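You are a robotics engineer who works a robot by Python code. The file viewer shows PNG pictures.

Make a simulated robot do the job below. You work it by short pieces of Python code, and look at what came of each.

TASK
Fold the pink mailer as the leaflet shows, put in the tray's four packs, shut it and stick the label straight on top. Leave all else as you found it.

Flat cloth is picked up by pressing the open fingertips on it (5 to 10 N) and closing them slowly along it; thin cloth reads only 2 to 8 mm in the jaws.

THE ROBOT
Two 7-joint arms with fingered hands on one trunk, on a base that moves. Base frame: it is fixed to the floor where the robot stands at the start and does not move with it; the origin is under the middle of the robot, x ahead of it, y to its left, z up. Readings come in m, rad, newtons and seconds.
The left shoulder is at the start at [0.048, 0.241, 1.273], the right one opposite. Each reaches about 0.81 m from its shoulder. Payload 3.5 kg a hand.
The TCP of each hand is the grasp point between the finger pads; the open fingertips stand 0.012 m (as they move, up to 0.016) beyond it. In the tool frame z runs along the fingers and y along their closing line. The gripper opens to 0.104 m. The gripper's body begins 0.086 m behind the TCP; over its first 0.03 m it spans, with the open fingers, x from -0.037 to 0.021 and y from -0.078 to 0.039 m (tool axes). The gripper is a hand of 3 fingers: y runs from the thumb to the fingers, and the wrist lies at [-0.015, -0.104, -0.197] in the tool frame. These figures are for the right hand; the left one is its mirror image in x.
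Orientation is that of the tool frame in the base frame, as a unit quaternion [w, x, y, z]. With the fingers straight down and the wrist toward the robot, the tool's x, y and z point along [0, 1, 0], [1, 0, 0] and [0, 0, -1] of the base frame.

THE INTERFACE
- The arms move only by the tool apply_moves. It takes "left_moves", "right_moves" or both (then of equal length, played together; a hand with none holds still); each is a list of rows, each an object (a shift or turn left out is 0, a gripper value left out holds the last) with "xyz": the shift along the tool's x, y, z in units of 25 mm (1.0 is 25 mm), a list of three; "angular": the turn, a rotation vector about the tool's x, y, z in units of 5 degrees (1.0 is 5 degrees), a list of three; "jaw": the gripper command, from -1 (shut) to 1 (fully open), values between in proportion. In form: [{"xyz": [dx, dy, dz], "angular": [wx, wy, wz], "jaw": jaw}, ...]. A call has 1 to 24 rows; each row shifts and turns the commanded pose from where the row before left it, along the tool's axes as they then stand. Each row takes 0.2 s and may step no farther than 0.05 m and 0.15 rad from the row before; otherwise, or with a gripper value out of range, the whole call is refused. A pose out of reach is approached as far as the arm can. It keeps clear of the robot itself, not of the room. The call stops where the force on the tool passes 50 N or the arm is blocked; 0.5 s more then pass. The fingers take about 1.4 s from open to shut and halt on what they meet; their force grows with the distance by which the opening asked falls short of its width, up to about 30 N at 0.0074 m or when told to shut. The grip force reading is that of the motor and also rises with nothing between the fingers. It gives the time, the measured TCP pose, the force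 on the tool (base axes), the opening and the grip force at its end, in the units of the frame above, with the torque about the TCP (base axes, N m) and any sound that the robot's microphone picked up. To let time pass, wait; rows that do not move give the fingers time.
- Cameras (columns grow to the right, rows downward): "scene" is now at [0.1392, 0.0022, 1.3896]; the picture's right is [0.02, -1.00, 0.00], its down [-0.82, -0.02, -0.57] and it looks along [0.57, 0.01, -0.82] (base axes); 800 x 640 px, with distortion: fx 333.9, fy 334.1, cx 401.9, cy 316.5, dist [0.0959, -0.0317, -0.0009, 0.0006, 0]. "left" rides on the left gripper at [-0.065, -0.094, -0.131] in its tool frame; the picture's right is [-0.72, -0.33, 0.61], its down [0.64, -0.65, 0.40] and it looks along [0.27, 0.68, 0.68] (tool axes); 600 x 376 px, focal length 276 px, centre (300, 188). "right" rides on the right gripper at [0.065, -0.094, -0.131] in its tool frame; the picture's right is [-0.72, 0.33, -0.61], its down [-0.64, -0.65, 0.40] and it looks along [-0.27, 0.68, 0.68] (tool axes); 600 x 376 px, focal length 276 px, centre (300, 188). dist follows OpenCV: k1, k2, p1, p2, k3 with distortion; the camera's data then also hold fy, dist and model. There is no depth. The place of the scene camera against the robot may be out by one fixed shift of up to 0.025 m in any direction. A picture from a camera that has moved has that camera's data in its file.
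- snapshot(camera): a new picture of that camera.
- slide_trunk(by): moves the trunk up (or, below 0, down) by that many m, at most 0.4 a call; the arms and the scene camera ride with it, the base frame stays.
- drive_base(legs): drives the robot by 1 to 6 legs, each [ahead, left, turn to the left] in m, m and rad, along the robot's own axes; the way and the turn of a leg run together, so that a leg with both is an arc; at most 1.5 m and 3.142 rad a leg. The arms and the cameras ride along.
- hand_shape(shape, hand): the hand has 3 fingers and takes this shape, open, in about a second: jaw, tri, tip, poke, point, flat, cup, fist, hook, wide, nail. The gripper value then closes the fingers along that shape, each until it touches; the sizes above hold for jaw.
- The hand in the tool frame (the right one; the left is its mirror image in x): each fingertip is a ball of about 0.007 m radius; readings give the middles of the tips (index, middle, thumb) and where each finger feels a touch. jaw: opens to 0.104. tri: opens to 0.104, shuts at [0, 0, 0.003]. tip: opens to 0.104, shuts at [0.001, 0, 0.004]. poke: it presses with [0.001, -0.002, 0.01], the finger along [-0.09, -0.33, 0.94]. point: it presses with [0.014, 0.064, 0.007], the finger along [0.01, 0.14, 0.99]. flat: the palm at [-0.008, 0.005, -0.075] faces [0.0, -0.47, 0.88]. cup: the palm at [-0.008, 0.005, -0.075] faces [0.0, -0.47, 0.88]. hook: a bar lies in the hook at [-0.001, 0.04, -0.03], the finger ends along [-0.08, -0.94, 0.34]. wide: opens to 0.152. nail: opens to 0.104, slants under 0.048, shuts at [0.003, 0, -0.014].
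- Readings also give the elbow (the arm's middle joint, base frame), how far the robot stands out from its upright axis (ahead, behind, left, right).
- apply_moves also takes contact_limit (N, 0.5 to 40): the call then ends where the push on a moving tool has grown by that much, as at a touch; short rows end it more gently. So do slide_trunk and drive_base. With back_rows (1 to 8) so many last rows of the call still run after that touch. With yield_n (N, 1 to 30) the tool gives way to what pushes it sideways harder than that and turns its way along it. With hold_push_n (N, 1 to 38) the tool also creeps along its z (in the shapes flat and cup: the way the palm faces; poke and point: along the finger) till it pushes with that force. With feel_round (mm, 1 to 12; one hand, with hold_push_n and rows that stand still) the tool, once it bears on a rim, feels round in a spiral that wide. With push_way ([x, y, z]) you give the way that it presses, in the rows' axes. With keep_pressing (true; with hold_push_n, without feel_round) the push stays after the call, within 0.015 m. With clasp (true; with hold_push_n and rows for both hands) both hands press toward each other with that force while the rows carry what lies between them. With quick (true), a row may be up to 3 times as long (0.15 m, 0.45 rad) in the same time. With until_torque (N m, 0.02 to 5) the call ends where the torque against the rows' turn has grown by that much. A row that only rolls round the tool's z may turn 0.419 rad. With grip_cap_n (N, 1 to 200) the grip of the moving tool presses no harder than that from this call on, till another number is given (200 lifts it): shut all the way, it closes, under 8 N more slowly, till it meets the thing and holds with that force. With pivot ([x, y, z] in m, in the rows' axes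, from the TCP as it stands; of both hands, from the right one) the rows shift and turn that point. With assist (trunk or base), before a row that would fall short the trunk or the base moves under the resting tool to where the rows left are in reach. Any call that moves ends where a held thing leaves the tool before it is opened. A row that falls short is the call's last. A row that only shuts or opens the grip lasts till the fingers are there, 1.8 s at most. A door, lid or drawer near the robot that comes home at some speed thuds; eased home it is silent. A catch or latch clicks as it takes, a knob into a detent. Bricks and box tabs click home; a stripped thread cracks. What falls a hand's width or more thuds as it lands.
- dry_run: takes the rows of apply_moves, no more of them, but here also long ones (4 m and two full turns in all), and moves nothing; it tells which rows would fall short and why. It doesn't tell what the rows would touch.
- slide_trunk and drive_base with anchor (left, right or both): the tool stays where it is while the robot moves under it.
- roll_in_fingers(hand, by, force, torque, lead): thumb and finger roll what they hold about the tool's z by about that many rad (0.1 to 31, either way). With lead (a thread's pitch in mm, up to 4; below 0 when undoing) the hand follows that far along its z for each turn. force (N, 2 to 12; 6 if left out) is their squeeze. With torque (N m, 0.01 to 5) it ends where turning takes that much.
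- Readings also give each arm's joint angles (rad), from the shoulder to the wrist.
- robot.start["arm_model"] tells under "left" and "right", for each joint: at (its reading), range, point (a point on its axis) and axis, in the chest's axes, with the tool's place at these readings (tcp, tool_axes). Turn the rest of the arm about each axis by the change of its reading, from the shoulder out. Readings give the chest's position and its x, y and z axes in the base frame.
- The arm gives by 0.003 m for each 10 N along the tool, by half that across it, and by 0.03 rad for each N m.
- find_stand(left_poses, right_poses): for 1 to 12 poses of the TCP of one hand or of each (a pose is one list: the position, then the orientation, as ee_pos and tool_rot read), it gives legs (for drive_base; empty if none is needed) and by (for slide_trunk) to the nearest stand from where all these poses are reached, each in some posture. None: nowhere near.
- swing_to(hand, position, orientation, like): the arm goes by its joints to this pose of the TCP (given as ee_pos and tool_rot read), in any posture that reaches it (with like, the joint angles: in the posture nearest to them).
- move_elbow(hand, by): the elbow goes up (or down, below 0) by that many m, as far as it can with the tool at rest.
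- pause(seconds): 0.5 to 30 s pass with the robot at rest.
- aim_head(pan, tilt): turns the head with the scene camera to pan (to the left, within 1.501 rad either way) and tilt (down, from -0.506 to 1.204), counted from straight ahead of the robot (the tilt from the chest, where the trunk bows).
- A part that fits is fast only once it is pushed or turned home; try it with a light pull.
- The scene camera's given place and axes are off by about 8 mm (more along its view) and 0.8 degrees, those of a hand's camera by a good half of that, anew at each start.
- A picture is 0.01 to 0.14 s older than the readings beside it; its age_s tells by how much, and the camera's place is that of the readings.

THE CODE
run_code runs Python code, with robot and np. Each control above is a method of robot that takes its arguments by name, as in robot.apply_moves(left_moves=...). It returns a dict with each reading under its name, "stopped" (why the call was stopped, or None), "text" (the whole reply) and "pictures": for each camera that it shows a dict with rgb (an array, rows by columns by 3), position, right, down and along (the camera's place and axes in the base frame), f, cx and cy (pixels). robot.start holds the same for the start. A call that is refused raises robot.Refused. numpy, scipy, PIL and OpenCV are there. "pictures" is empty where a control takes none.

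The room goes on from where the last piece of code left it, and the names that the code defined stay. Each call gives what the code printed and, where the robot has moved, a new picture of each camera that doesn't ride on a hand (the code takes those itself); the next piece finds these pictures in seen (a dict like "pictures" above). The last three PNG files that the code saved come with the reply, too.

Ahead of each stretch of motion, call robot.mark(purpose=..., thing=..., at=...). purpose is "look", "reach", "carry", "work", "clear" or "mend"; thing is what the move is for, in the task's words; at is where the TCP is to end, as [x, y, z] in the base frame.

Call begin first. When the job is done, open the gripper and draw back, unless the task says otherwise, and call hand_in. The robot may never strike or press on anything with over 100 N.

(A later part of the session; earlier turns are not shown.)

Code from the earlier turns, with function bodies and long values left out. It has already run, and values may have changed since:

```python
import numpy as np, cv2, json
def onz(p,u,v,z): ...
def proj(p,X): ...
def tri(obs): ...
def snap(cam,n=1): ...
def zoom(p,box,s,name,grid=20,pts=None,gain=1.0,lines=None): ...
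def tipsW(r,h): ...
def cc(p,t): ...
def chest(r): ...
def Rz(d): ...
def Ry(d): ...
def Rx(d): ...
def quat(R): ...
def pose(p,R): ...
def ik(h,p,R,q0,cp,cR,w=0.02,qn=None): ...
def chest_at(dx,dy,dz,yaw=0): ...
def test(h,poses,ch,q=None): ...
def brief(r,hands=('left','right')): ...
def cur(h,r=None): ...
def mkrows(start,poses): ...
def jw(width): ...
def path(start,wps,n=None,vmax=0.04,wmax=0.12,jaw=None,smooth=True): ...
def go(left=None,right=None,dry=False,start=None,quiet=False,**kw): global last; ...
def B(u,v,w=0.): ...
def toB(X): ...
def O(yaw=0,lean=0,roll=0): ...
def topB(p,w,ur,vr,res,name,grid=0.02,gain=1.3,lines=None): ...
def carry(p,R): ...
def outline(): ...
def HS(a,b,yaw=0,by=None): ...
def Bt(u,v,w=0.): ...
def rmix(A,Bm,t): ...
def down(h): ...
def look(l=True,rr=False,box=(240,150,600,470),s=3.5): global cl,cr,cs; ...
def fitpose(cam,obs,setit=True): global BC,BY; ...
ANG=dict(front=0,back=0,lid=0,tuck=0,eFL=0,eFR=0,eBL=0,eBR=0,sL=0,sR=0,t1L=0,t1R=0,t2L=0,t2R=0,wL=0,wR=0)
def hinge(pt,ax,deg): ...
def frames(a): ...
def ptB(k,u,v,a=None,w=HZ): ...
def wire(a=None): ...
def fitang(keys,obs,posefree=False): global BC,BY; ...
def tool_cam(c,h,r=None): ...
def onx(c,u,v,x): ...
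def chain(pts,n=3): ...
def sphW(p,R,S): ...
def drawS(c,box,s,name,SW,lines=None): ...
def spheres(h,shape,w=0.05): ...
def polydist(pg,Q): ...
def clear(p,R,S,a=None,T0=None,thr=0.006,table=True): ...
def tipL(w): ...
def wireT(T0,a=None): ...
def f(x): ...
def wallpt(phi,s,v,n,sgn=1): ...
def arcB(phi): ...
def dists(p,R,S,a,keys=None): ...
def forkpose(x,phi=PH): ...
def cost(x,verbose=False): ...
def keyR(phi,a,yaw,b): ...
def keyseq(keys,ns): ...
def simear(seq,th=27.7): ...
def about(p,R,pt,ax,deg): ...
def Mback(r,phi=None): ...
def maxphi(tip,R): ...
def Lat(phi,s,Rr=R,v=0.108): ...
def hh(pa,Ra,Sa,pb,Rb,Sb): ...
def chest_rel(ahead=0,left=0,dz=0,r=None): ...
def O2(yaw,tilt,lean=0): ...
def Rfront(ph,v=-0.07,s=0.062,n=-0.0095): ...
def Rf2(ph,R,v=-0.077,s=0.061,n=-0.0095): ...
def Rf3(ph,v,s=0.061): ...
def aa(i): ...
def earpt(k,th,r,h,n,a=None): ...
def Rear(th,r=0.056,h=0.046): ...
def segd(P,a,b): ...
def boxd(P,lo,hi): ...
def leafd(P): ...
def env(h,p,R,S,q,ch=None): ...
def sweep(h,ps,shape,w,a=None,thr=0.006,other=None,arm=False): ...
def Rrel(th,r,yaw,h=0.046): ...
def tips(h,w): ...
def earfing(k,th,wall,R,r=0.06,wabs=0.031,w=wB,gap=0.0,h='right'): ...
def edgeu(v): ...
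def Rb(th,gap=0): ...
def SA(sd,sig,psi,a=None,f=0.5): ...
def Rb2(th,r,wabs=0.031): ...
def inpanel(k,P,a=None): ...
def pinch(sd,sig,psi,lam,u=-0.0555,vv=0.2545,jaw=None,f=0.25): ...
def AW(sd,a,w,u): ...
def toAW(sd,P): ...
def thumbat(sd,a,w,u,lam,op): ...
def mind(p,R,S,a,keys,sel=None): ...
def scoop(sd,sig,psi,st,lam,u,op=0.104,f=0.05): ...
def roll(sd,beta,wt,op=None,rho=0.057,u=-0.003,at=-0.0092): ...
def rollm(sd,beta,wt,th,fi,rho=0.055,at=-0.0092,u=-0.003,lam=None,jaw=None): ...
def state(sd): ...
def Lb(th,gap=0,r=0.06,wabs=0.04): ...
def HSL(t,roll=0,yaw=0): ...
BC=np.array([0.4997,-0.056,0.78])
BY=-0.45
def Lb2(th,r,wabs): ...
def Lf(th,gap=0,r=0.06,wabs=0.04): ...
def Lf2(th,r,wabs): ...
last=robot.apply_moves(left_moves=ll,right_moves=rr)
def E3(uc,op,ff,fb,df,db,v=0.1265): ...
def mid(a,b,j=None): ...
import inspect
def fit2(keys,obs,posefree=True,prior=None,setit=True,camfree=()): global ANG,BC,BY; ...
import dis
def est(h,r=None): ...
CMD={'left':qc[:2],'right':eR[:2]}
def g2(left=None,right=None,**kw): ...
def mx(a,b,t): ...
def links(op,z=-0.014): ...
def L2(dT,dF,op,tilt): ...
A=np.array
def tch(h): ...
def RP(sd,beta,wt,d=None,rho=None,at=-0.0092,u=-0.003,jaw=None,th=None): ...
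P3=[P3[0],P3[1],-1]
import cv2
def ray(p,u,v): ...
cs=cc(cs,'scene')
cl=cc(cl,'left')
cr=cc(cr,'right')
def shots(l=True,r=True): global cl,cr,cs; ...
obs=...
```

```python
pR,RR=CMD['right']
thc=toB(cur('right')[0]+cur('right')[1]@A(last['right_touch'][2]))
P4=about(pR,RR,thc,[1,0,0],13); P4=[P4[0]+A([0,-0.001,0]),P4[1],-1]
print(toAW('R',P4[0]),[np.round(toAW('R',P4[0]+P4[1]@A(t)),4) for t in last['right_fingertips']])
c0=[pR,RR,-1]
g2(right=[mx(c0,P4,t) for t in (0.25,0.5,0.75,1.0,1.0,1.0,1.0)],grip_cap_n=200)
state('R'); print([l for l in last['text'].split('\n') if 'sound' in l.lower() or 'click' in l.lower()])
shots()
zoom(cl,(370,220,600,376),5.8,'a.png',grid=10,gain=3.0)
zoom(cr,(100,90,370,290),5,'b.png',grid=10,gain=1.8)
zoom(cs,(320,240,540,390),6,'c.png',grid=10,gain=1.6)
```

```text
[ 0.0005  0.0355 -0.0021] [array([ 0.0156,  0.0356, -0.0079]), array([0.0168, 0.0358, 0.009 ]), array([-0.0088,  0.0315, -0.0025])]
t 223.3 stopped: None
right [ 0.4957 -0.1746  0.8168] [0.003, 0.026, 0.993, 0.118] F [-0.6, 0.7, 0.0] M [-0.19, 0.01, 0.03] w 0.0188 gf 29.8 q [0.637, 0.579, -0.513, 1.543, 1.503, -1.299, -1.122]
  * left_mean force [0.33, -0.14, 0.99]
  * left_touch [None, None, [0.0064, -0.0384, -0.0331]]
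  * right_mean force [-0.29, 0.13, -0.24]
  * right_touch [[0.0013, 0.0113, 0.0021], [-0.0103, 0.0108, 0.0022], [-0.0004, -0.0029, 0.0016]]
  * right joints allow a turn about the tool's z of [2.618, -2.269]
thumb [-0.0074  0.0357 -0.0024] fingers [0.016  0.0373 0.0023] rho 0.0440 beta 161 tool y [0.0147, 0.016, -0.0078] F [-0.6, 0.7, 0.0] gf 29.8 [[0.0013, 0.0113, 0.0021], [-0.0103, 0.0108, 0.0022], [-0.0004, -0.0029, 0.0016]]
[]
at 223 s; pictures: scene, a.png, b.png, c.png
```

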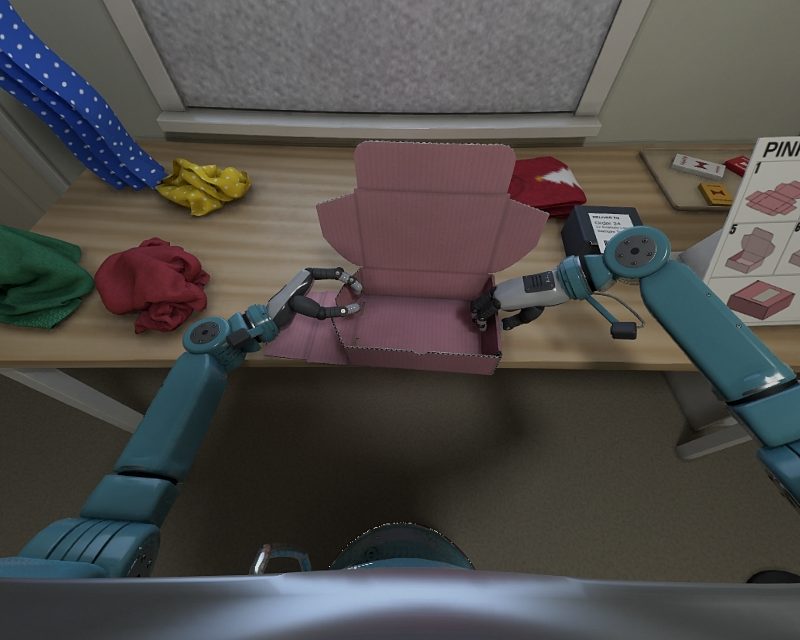

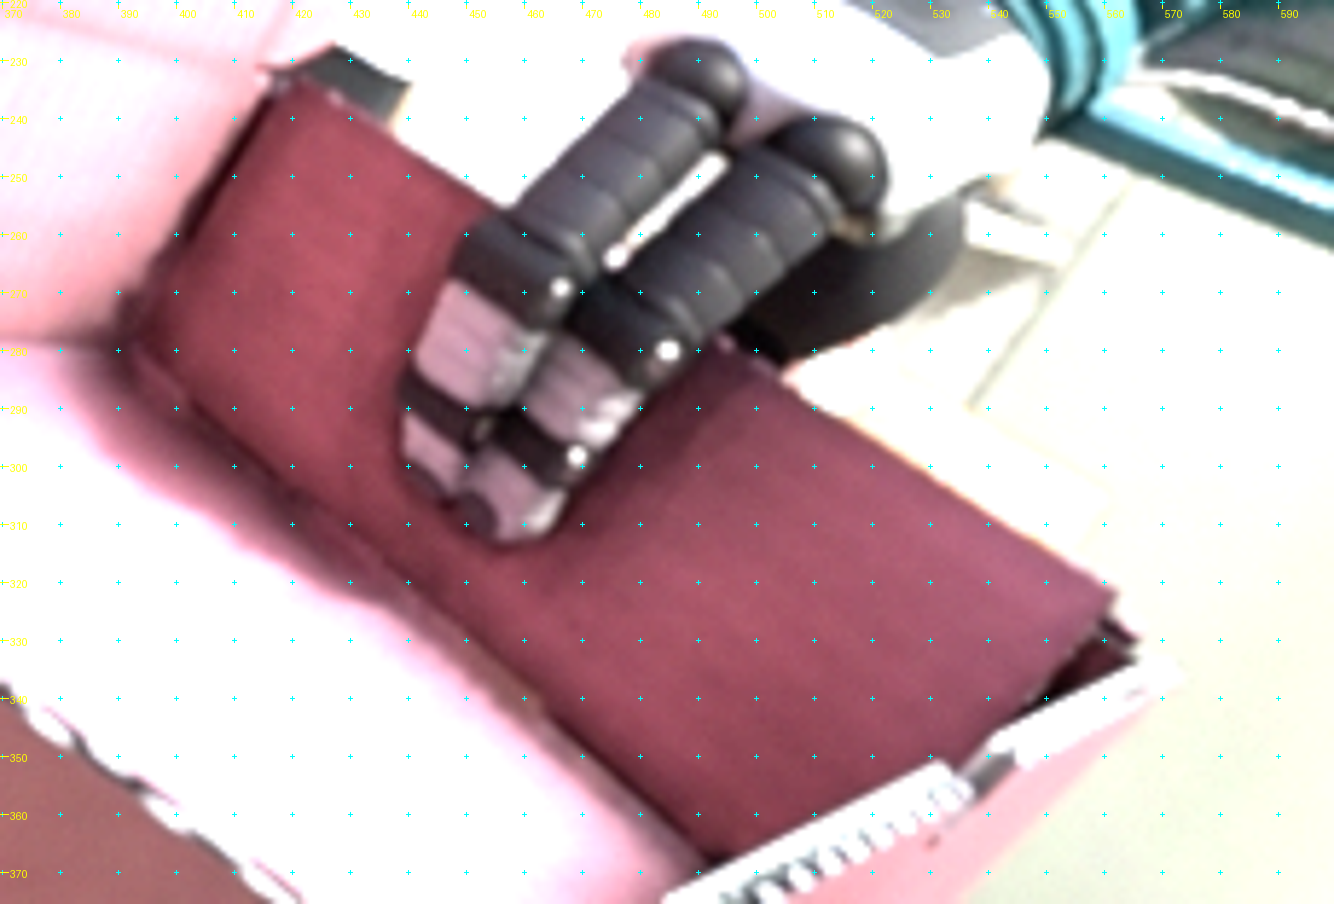

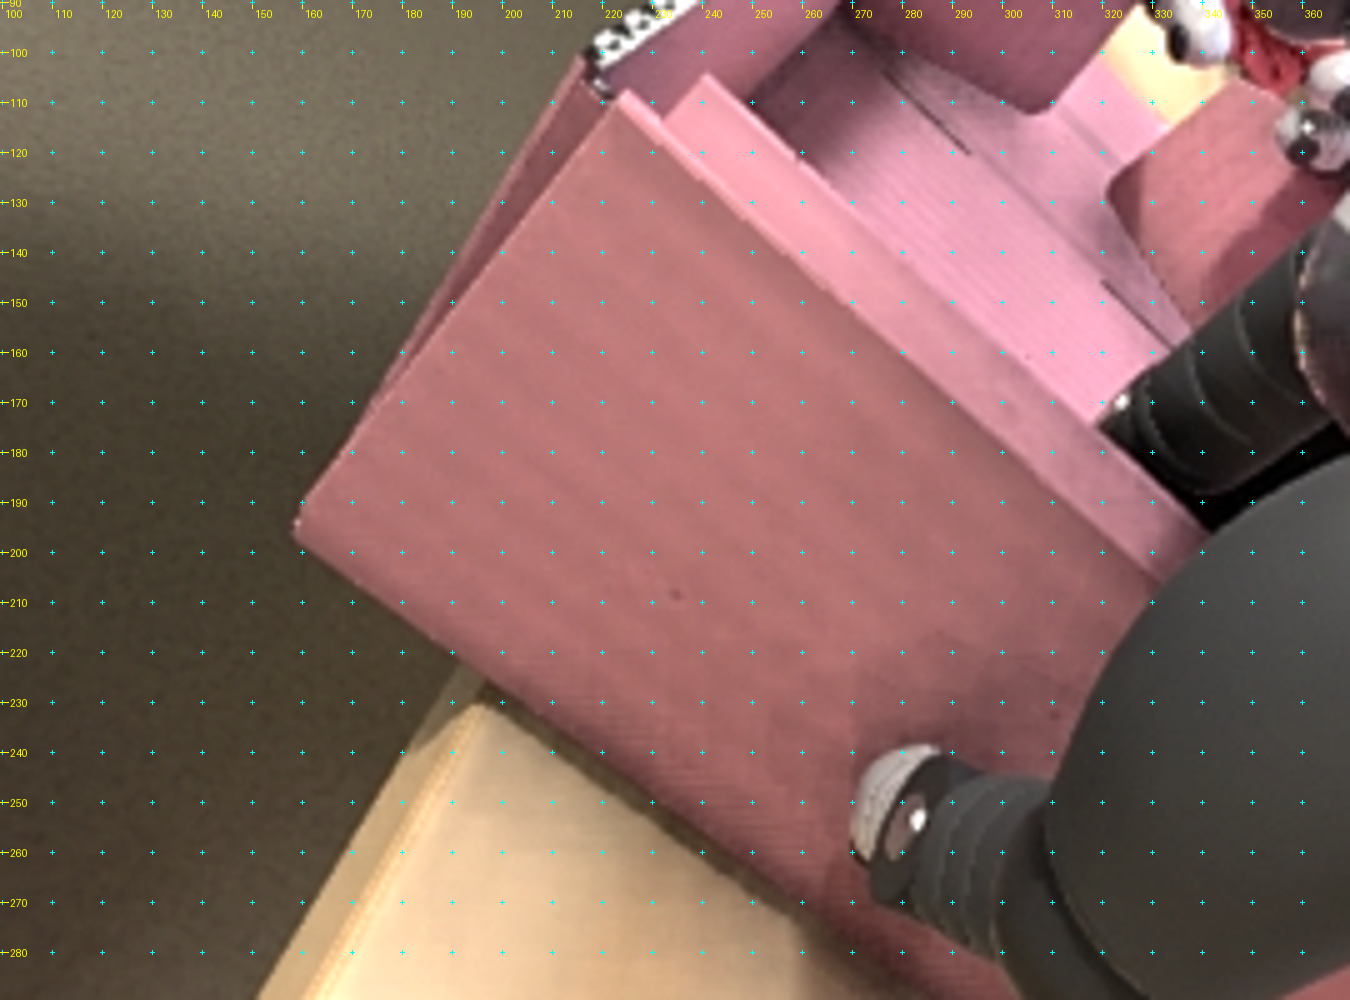

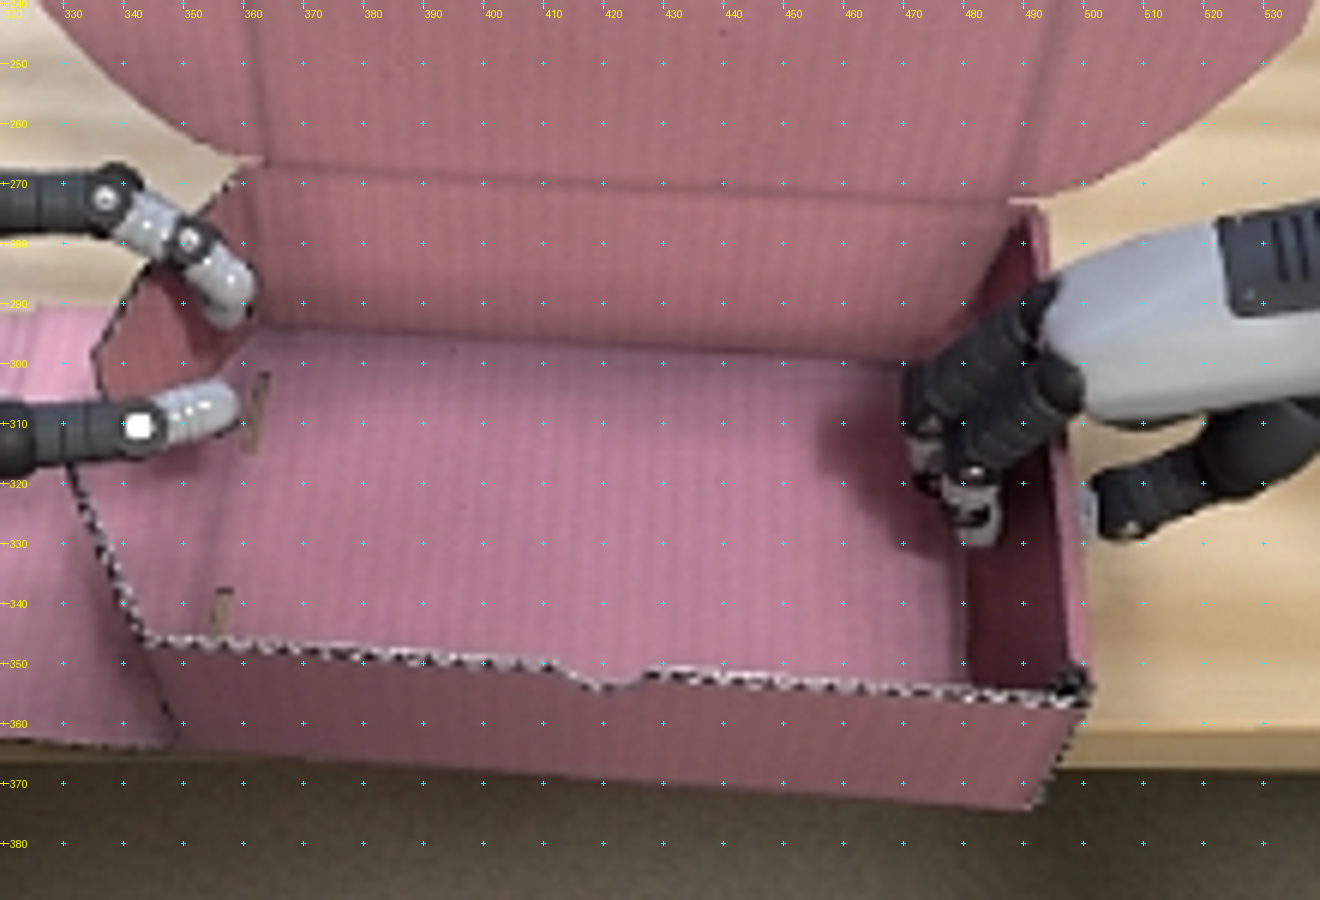

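```python
print((Rz(BY).T@O(-90,35)).round(2).T, (Rz(BY).T@O(90,13)).round(2).T,(Rz(BY).T@cur('right')[1]).round(2).T)
print([round(float(edgeu(v)),4) for v in (-0.12,0,0.12,0.25)])
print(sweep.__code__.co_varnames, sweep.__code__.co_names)
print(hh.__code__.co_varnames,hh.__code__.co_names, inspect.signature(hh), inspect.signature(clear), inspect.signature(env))
BC0=BC.copy();BY0=BY
def setbox(pinW,by,pinB=A([-0.002,-0.12,0])):
    global BC,BY
    BY=by; BC=A([pinW[0],pinW[1],0.78])-Rz(by)@pinB
pin0=B(-0.002,-0.12,0); print(pin0)
for by,x in ((8,0.525),(10,0.527),(12,0.53)):
    setbox([x,-0.175],by)
    print(by,BC.round(4),[round(float(edgeu(v)),4) for v in (-0.12,0,0.12,0.25)])
    q=pinch('L',0,0,43); print(toB(q[0]),(Rz(BY).T@q[1]).round(2).T.tolist())
    a=dict(ANG,sL=0,t2L=0,front=85,back=85,eFL=65,eBL=65)
    sweep('left',[q],'jaw',0.034,a,0.012,arm=True)
BC=BC0.copy();BY=BY0
```

```text
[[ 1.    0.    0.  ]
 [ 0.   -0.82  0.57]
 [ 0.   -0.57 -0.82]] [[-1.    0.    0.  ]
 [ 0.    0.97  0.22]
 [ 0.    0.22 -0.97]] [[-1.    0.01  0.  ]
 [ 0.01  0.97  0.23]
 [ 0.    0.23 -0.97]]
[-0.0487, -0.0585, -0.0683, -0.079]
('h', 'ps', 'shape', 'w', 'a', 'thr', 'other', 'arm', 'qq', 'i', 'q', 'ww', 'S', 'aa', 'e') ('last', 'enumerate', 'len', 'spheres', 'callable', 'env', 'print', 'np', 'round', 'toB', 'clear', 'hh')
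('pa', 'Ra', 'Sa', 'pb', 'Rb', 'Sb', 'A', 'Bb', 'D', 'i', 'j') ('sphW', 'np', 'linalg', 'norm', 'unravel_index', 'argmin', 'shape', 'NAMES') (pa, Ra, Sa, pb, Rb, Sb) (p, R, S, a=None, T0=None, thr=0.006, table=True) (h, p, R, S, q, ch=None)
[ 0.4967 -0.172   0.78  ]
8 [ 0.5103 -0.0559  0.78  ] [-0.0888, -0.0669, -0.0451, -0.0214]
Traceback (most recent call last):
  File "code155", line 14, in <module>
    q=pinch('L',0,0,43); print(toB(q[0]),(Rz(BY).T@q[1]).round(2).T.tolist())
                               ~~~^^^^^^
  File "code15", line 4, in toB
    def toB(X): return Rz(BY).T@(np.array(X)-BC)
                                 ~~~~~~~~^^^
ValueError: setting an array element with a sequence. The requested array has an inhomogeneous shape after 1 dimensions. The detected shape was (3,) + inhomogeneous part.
at 223 s; pictures: none, as the robot has not moved
```

```python
BC=BC0.copy();BY=BY0
zoom(cs,(0,340,800,385),1.7,'a.png',grid=50,gain=1.5)
c=edgeu.__code__; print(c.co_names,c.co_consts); c=pinch.__code__; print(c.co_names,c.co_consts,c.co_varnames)
g=cs['rgb'].astype(float).mean(2)
for x in (60,120,240,260,520,560,600,640):
    col=g[345:380,x-3:x+4].mean(1); d=np.diff(col); 
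    i=np.argmin(d); print(x,345+i+0.5,np.round(d[max(i-8,0):i+2],0), np.round(onz(cs,x,345+i+0.5,0.78),4))
print(pinch('L',0,0,43))
```

```text
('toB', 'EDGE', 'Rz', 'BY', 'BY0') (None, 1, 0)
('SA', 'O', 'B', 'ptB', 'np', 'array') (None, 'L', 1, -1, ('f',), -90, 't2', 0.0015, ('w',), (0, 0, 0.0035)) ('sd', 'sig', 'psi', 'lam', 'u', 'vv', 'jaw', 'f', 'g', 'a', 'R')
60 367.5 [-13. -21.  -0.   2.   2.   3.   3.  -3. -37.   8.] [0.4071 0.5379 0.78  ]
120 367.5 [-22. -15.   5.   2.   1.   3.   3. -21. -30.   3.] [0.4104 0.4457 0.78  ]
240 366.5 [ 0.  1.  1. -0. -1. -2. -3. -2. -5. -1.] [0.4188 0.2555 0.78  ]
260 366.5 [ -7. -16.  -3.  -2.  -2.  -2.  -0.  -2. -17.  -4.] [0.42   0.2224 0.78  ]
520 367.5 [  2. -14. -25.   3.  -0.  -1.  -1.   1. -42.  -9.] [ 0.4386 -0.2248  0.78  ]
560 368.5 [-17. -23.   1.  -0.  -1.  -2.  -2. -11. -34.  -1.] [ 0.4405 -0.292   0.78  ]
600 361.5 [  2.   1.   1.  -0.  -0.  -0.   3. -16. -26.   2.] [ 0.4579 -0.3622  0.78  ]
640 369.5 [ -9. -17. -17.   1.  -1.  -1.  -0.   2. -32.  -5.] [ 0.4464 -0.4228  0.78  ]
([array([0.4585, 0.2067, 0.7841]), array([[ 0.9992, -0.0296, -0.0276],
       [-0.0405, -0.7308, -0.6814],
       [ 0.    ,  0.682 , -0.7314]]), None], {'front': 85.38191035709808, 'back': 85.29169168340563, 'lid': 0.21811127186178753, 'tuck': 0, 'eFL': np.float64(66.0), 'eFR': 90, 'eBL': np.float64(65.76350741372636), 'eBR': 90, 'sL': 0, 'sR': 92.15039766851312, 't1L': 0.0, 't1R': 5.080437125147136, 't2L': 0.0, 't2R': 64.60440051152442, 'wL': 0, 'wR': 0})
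at 223 s; pictures: a.png
```

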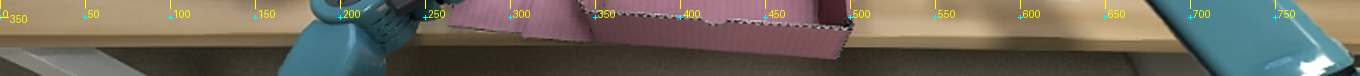

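```python
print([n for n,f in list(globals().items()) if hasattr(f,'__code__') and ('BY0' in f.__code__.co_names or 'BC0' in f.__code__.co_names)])
BCs=BC.copy();BYs=BY; BY0=2.4
print([round(float(edgeu(v)),4) for v in (-0.12,0,0.12,0.25)])
for by,x in ((8,0.525),(10,0.527),(12,0.53)):
    setbox([x,-0.175],by)
    print(by,BC.round(4),[round(float(edgeu(v)),4) for v in (-0.12,0,0.12,0.25)])
    q,a=pinch('L',0,0,43); print(toB(q[0]))
    sweep('left',[q],'jaw',0.034,a,0.015,arm=True)
BC=BCs.copy();BY=BYs
```

```text
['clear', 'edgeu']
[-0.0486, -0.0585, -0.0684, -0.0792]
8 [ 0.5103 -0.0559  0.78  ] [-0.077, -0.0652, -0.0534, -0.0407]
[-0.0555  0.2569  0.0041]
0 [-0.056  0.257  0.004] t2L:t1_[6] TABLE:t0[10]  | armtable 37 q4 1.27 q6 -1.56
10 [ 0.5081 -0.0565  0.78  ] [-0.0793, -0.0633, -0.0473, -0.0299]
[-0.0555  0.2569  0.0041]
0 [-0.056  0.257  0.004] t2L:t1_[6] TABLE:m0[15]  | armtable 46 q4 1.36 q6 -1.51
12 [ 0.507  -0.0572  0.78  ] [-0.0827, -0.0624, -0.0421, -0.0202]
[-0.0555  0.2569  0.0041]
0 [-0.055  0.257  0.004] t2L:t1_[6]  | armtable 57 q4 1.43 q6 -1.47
at 223 s; pictures: none, as the robot has not moved
```

```python
BC=BCs.copy();BY=BYs
pR,RR=CMD['right']; pL,RL=cur('left')[:2]; CMD['left']=[pL,RL]
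# right pose in box frame, now and wanted
r0=(toB(pR),Rz(BY).T@RR)
r1=(toB(P3[0])+A([0,0,0.0005]),Rz(BY).T@O(90,3))
r1[0][0]=r0[0][0]
print(r0[0],r1[0])
pin1=A([0.529,-0.175]); by1=11
def boxat(t):
    setbox(pin0[:2]+(pin1-pin0[:2])*t,BYs+(by1-BYs)*t)
boxat(1)
def presspose(h,sd,u,a,w,lean,op,yaw=0):
    R=O((-90 if h=='left' else 90)+yaw,lean)
    f=A([0.0025 if h=='left' else -0.0025,op/2+0.007,0.004])
    return [AW(sd,a,w,u)-R@f,R,jw(op)]
HV=presspose('left','R',-0.055,0.008,0.108,40,0.02)
PRS=presspose('left','R',-0.055,0.006,0.082,40,0.02)
boxat(0)
up=[pL+A([0,0.004,0.028]),RL]
midp=[A([0.485,-0.03,0.915]),rmix(RL,HV[1],0.55)]
Lp=[[pL+A([0,0.002,0.012]),RL,jw(0.02)]]+path([up[0],up[1]],[midp,HV[:2]],n=15,jaw=jw(0.02))
Lp=[Lp[0],[up[0],up[1],jw(0.02)]]+Lp[1:]
N=len(Lp); Rp=[];ts=[]
for i in range(N):
    s=np.clip((i-1)/(N-5),0,1); t=s*s*(3-2*s); ts.append(t); boxat(t)
    k=np.clip((i-6)/(N-9),0,1)
    Rp.append([B(*(r0[0]+(r1[0]-r0[0])*k)),Rz(BY)@rmix(r0[1],r1[1],k),-1])
a=dict(ANG,sR=90,t1R=45,t2R=128,eFL=60,eBL=60,sL=0,t2L=0)
SL=spheres('left','jaw',0.02); SR=spheres('right','jaw',0.012)
for i in range(N):
    boxat(ts[i]); print(i,toB(Lp[i][0]).round(3),clear(Lp[i][0],Lp[i][1],SL,a,thr=0.012),hh(Lp[i][0],Lp[i][1],SL,Rp[i][0],Rp[i][1],SR))
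print(clear(PRS[0],PRS[1],SL,a,thr=0.012),hh(PRS[0],PRS[1],SL,Rp[-1][0],Rp[-1][1],SR))
boxat(0)
g2(left=Lp,right=Rp,dry=True)
```

```text
[-0.0021 -0.1225  0.0355] [-0.0021 -0.1211  0.0347]
0 [0.014 0.121 0.088] eFL:t4+[10] eBL:m3+[11] t0-i6 194
1 [0.014 0.123 0.104]  t0-i6 197
2 [0.012 0.116 0.106]  t0-i6 191
3 [0.009 0.103 0.11 ]  i0-m6 178
4 [0.005 0.09  0.114]  i0-m6 165
5 [0.002 0.077 0.118]  i0-m6 152
6 [-0.002  0.065  0.122]  i0-m6 141
7 [-0.006  0.053  0.126]  i0-i6 130
8 [-0.011  0.041  0.13 ]  m0-m6 119
9 [-0.017  0.03   0.134]  m0-i7 109
10 [-0.023  0.012  0.131]  m0-i7 89
11 [-0.029 -0.008  0.125]  m0-i8 67
12 [-0.035 -0.027  0.12 ]  m0-i8 45
13 [-0.042 -0.048  0.114]  m0-i8 26
14 [-0.048 -0.068  0.108]  m1-i9 14
15 [-0.054 -0.089  0.103]  m3-knuck 15
16 [-0.058 -0.099  0.1  ]  m3-knuck 20
eFR:m0+[4] sR:i0+[3] t1R:i0_[-4] t2R:i0_[-4] m6-knuck 18
every row is in reach
left fingertips at the last pose, as now bent (base frame): [[0.467, -0.183, 0.888], [0.484, -0.179, 0.889], [0.468, -0.155, 0.866]]
right fingertips at the last pose, as now bent (base frame): [[0.525, -0.162, 0.814], [0.537, -0.158, 0.814], [0.531, -0.184, 0.817]]
at 223 s; pictures: scene
```

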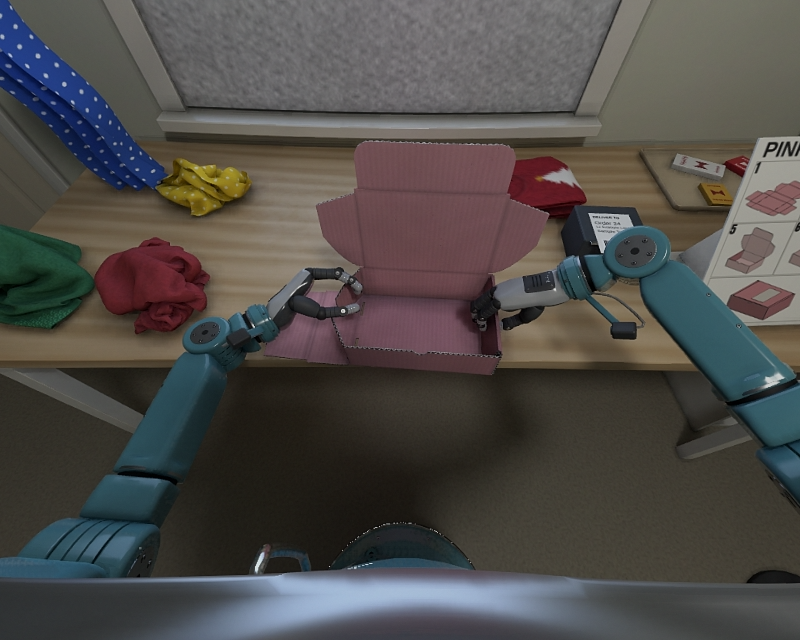

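```python
for q in Lp: q[2]=jw(0.021)
robot.mark(purpose="reach",thing="top of the right side wall of the pink mailer",at=[float(x) for x in HV[0]])
g2(left=Lp,right=Rp)
boxat(1)
state('R'); tch('left')
look(True,True,box=(300,220,540,400),s=5.5)
```

```text
t 227.2 stopped: None
left [ 0.471  -0.1654  0.8802] [0.342, 0.935, 0.091, 0.036] F [0.5, 1.2, -0.2] M [-0.03, 0.0, -0.01] w 0.0225 gf 0.1 q [0.646, 0.122, -0.798, 1.536, 1.388, -0.747, -0.946]
right [ 0.5301 -0.1766  0.817 ] [-0.003, -0.097, 0.995, 0.027] F [0.3, 0.1, -0.4] M [0.0, -0.02, -0.03] w 0.0134 gf 29.9 q [0.908, 0.457, -0.674, 1.257, 1.429, -1.504, -1.299]
  * right_touch [[0.0056, 0.0074, 0.0029], [-0.0122, 0.0079, 0.002], [-0.001, -0.0043, 0.0011]]
  * left joints allow a turn about the tool's z of [2.618, -0.698]
  * right joints allow a turn about the tool's z of [1.92, -1.745]
thumb [-0.0078  0.0352 -0.0001] fingers [0.0134 0.0348 0.0013] rho 0.0456 beta 165 tool y [0.0113, 0.0128, -0.0091] F [0.3, 0.1, -0.4] gf 29.9 [[0.0056, 0.0074, 0.0029], [-0.0122, 0.0079, 0.002], [-0.001, -0.0043, 0.0011]]
Traceback (most recent call last):
  File "code159", line 6, in <module>
    state('R'); tch('left')
                ~~~^^^^^^^^
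  File "code143", line 11, in tch
    print(h,'touch',[None if t is None else toB(p+R@np.array(t)).round(4).tolist() for t in last[h+'_touch']],'tips',[toB(t).round(4).tolist() for t in tipsW(last,h)],last[h+'_fingertips'])
                                                                                            ~~~~^^^^^^^^^^^^
KeyError: 'left_touch'
at 227 s; pictures: scene
```

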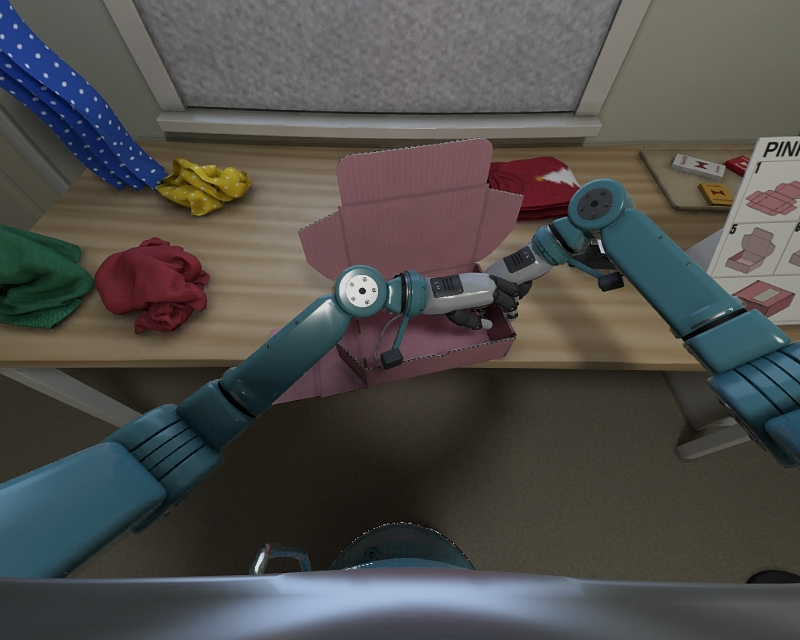

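```python
def tch(h):
    p,R=cur(h)[:2]
    print(h,'touch',[None if t is None else toB(p+R@np.array(t)).round(4).tolist() for t in (last.get(h+'_touch') or [])],'tips',[toB(t).round(4).tolist() for t in tipsW(last,h)],last[h+'_fingertips'])
def snd(): print('SOUND:',[l for l in last['text'].split('\n') if any(k in l.lower() for k in ('sound','click','thud','crack','heard'))])
snd()
look(True,True,box=(260,220,540,420),s=4.8)
```

```text
SOUND: []
at 227 s; pictures: a.png, b.png, c.png
```

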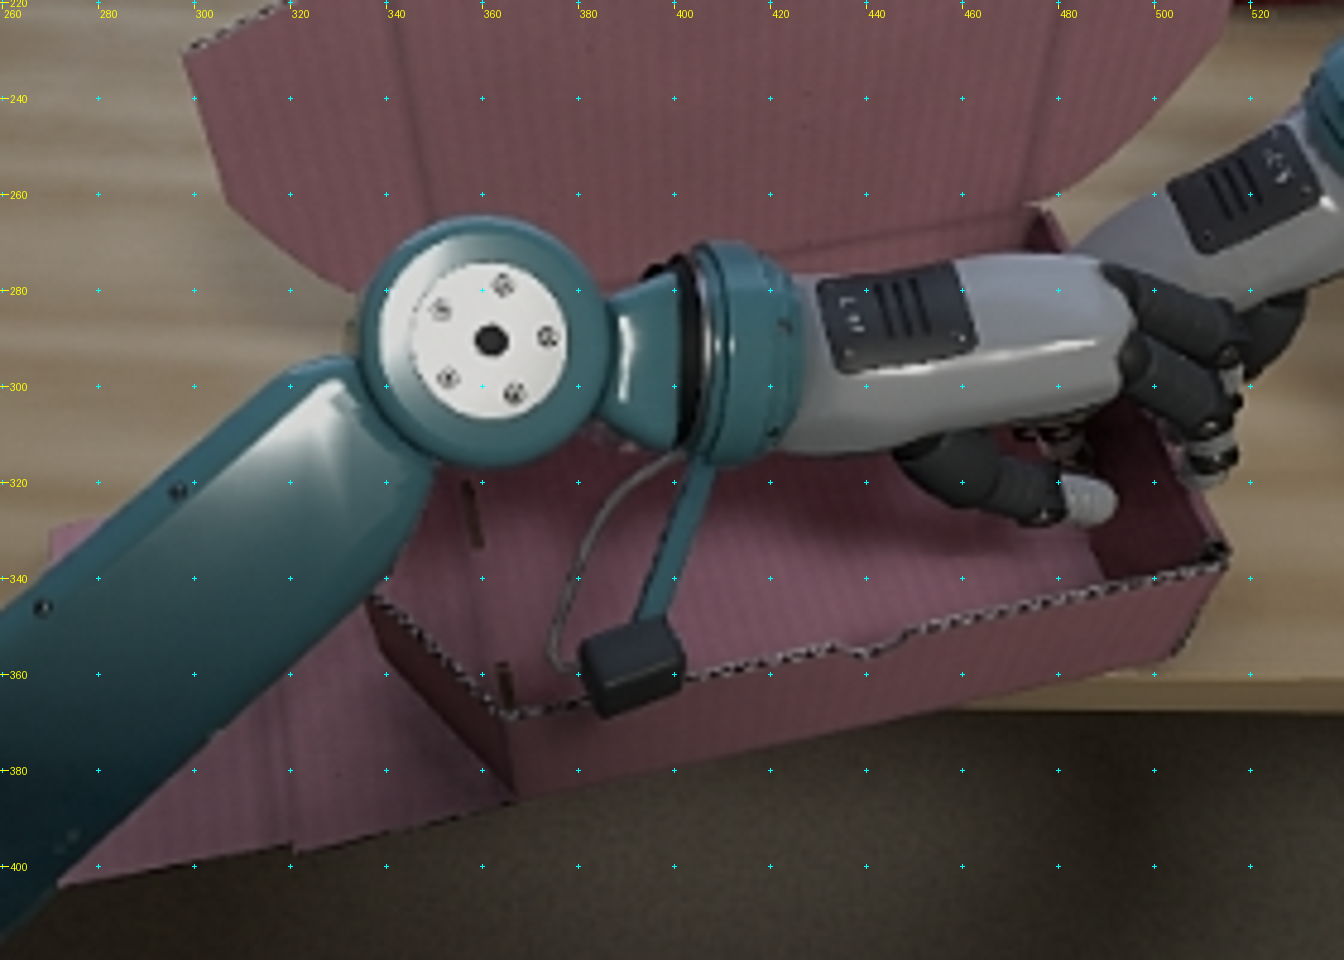

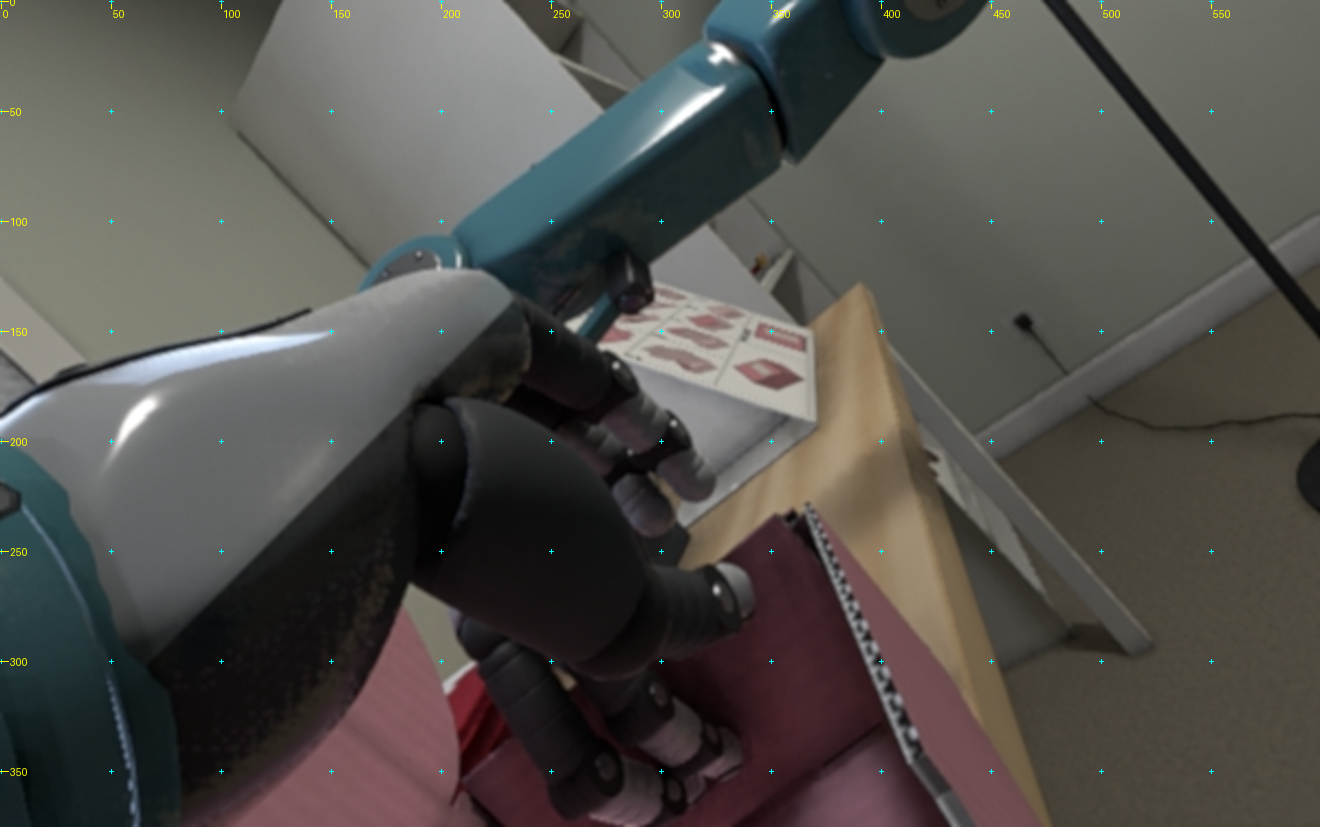

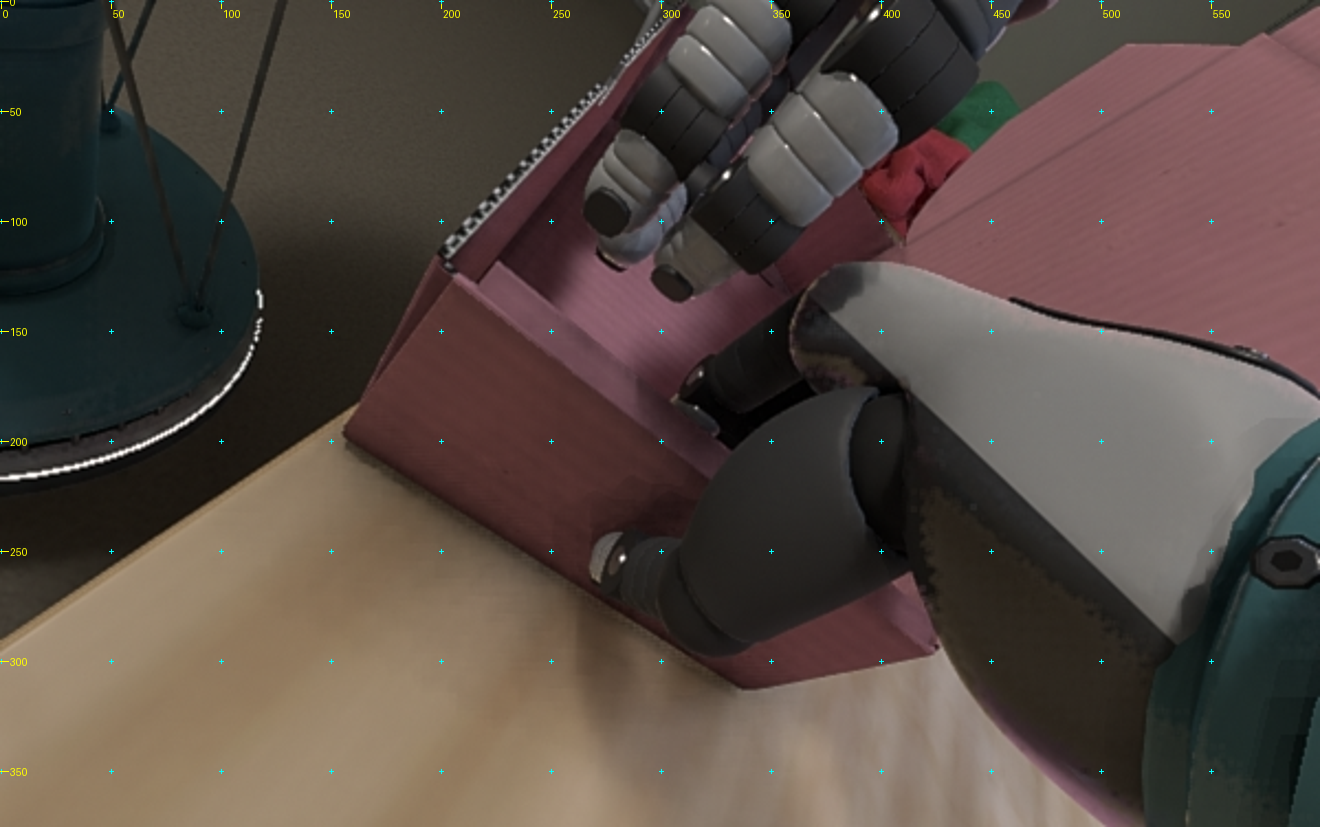

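```python
zoom(cl,(310,210,440,376),6,'a.png',grid=10,gain=3.0)
zoom(cr,(140,90,350,230),6,'b.png',grid=10,gain=2.2)
obs=[(cs,'front',-0.1525,0.1193,365,368.5),(cs,'front',-0.1525,-0.1193,514.5,337),(cs,'floor',-0.08,-0.123,504,356),(cs,'floor',-0.08,0.121,367,386),
(cs,'t2L',-0.0737,0.273,271.5,404),(cs,'back',0.1505,-0.1193,476.5,262.5),
(cr,'floor',-0.08,-0.123,156,197),(cr,'front',-0.1525,-0.1193,200.5,115),(cr,'sR',-0.08,-0.1955,207.5,124.5),(cr,'floor',0.08,-0.123,337,313),(cr,'sR',0.08,-0.1955,426,293),(cl,'front',-0.1525,-0.1193,367,229)]
fit2(['front','back','sR'],obs)
X=tri([(cl,353,233.5),(cr,226.5,119)]); print(X, toAW('R',X[0]) if isinstance(X,tuple) else toAW('R',X))
state('R'); print([np.round(toAW('R',t),4) for t in tipsW(last,'left')])
```

```text
{'front': np.float64(85.5), 'back': np.float64(86.0), 'sR': np.float64(92.7)} [ 0.5008 -0.0581  0.78  ] 15.39 res [-0.6 -0.2 -0.2  1.2 -1.   1.2 -0.5 -0.4 -0.  -1.4 -0.2  0.1  0.6  0.6 -0.8  2.  -0.   2.2  0.7 -0.4 -6.  -1.   2.   2. ]
(array([ 0.4586, -0.1908,  0.8623]), [0.0002, 0.0002]) [ 0.0062  0.0823 -0.0759]
thumb [-0.0081  0.0352 -0.0028] fingers [0.0129 0.0348 0.0003] rho 0.0455 beta 166 tool y [0.0113, 0.0128, -0.0091] F [0.3, 0.1, -0.4] gf 29.9 [[0.0056, 0.0074, 0.0029], [-0.0122, 0.0079, 0.002], [-0.001, -0.0043, 0.0011]]
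[array([ 0.0121,  0.1083, -0.0642]), array([ 0.0106,  0.1094, -0.0473]), array([ 0.0403,  0.0854, -0.0564])]
at 227 s; pictures: a.png, b.png
```

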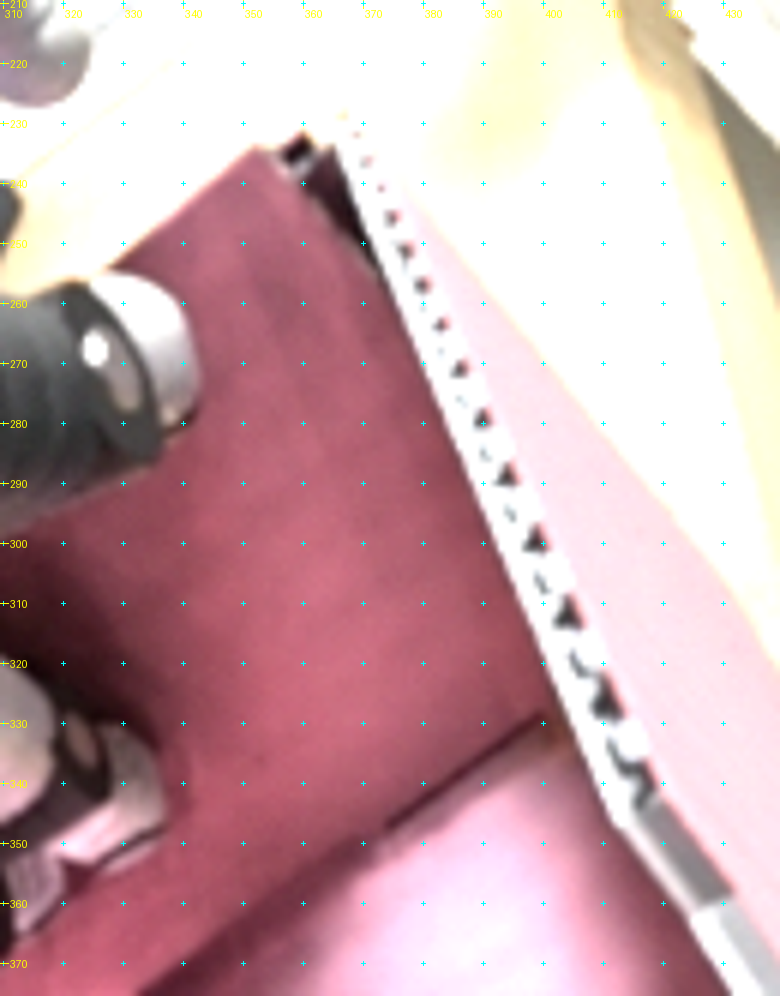

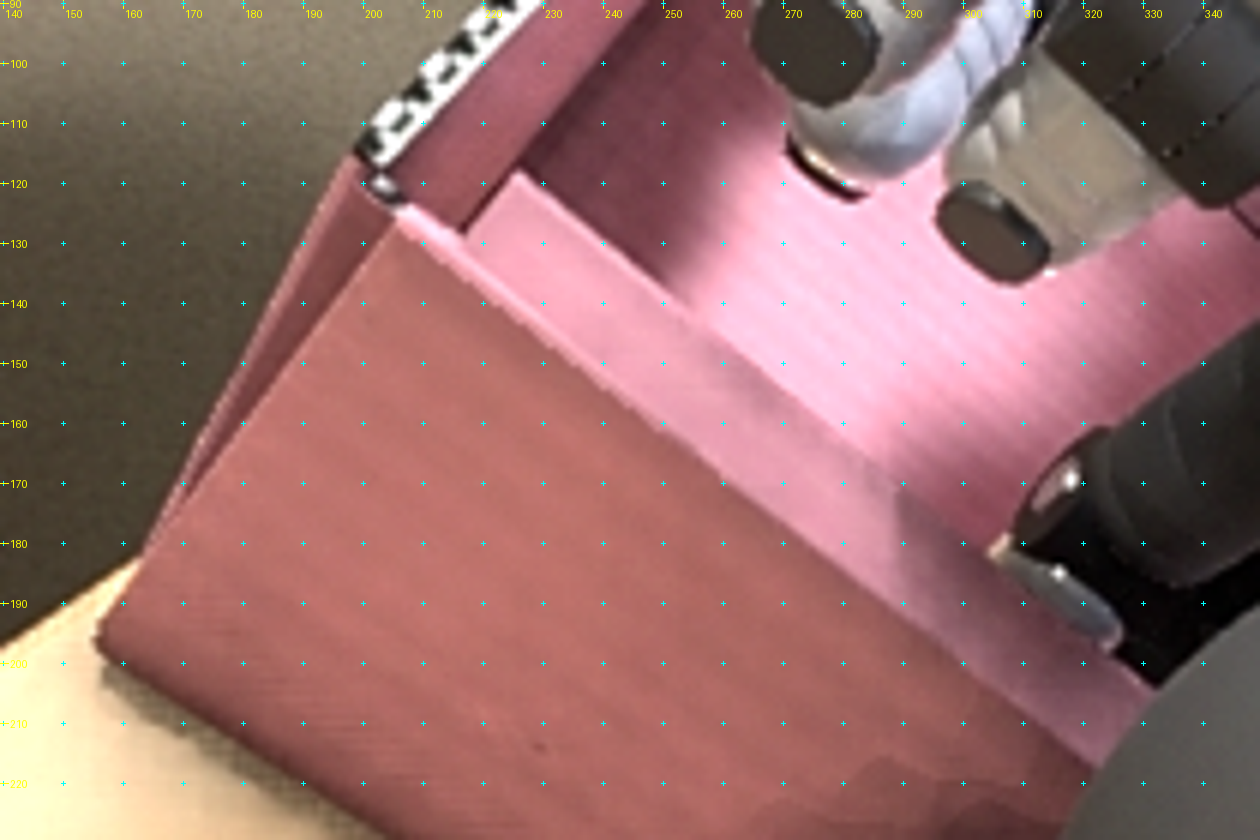

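```python
PA_=presspose('left','R',-0.053,0.0065,0.094,40,0.0225); PB_=presspose('left','R',-0.053,0.0068,0.076,40,0.0225)
for q in (PA_,PB_): q[2]=jw(0.021)
pR,RR=CMD['right']
Rd=[pR+A([0,0,-0.003]),RR,-1]
c0=[CMD['left'][0],CMD['left'][1],jw(0.021)]
print(hh(PB_[0],PB_[1],SL,Rd[0],Rd[1],SR))
robot.mark(purpose="work",thing="right inner wall of the pink mailer",at=[float(x) for x in PB_[0]])
g2(left=[mx(c0,PA_,0.5),PA_]+[mx(PA_,PB_,t) for t in (0.25,0.45,0.6,0.75,0.88,1,1,1)],right=[[pR+A([0,0,-0.0015]),RR,-1],Rd],contact_limit=28)
snd(); state('R'); print([np.round(toAW('R',t),4) for t in tipsW(last,'left')]); tch('left')
shots()
zoom(cl,(280,200,440,376),5.5,'a.png',grid=10,gain=3.0)
zoom(cr,(140,70,370,260),5.5,'b.png',grid=10,gain=2.2)
```

```text
m6-knuck 15
t 230.0 stopped: None
left [ 0.4738 -0.1692  0.8562] [0.348, 0.927, 0.125, 0.052] F [-1.6, 2.8, 13.9] M [-0.24, -0.21, 0.04] w 0.0228 gf 0.1 q [0.583, 0.108, -0.798, 1.503, 1.37, -0.654, -1.004]
right [ 0.5286 -0.1778  0.8139] [-0.003, -0.097, 0.995, 0.026] F [-0.1, -3.4, 2.7] M [0.02, 0.01, 0.0] w 0.0119 gf 29.7 q [0.904, 0.459, -0.674, 1.253, 1.428, -1.503, -1.306]
  * left_mean force [-1.57, 4.16, 13.39]
  * left_touch [[-0.0094, 0.0187, 0.0117], [0.0108, 0.0169, 0.0128], None]
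  * right_mean force [-0.7, -4.03, 2.33]
  * right_touch [[0.0051, 0.0061, 0.0018], [-0.012, 0.0067, 0.0012], [0.0005, -0.0034, 0.0016]]
  * left joints allow a turn about the tool's z of [2.793, -0.524]
  * right joints allow a turn about the tool's z of [3.142, -1.745]
SOUND: []
thumb [-0.0066  0.0317 -0.0045] fingers [ 0.0101  0.0315 -0.0018] rho 0.0482 beta 170 tool y [0.0084, 0.0115, -0.0069] F [-0.1, -3.4, 2.7] gf 29.7 [[0.0051, 0.0061, 0.0018], [-0.012, 0.0067, 0.0012], [0.0005, -0.0034, 0.0016]]
[array([ 0.0066,  0.0847, -0.0619]), array([ 0.0068,  0.0862, -0.0443]), array([ 0.0357,  0.0612, -0.0556])]
left touch [[-0.0649, -0.1218, 0.0796], [-0.0446, -0.1211, 0.0778], None] tips [[-0.0619, -0.1164, 0.0847], [-0.0443, -0.1162, 0.0862], [-0.0556, -0.0873, 0.0612]] [[-0.0064, 0.018, 0.0044], [0.0112, 0.0188, 0.0033], [-0.0002, -0.0194, 0.003]]
at 230 s; pictures: scene, a.png, b.png
```

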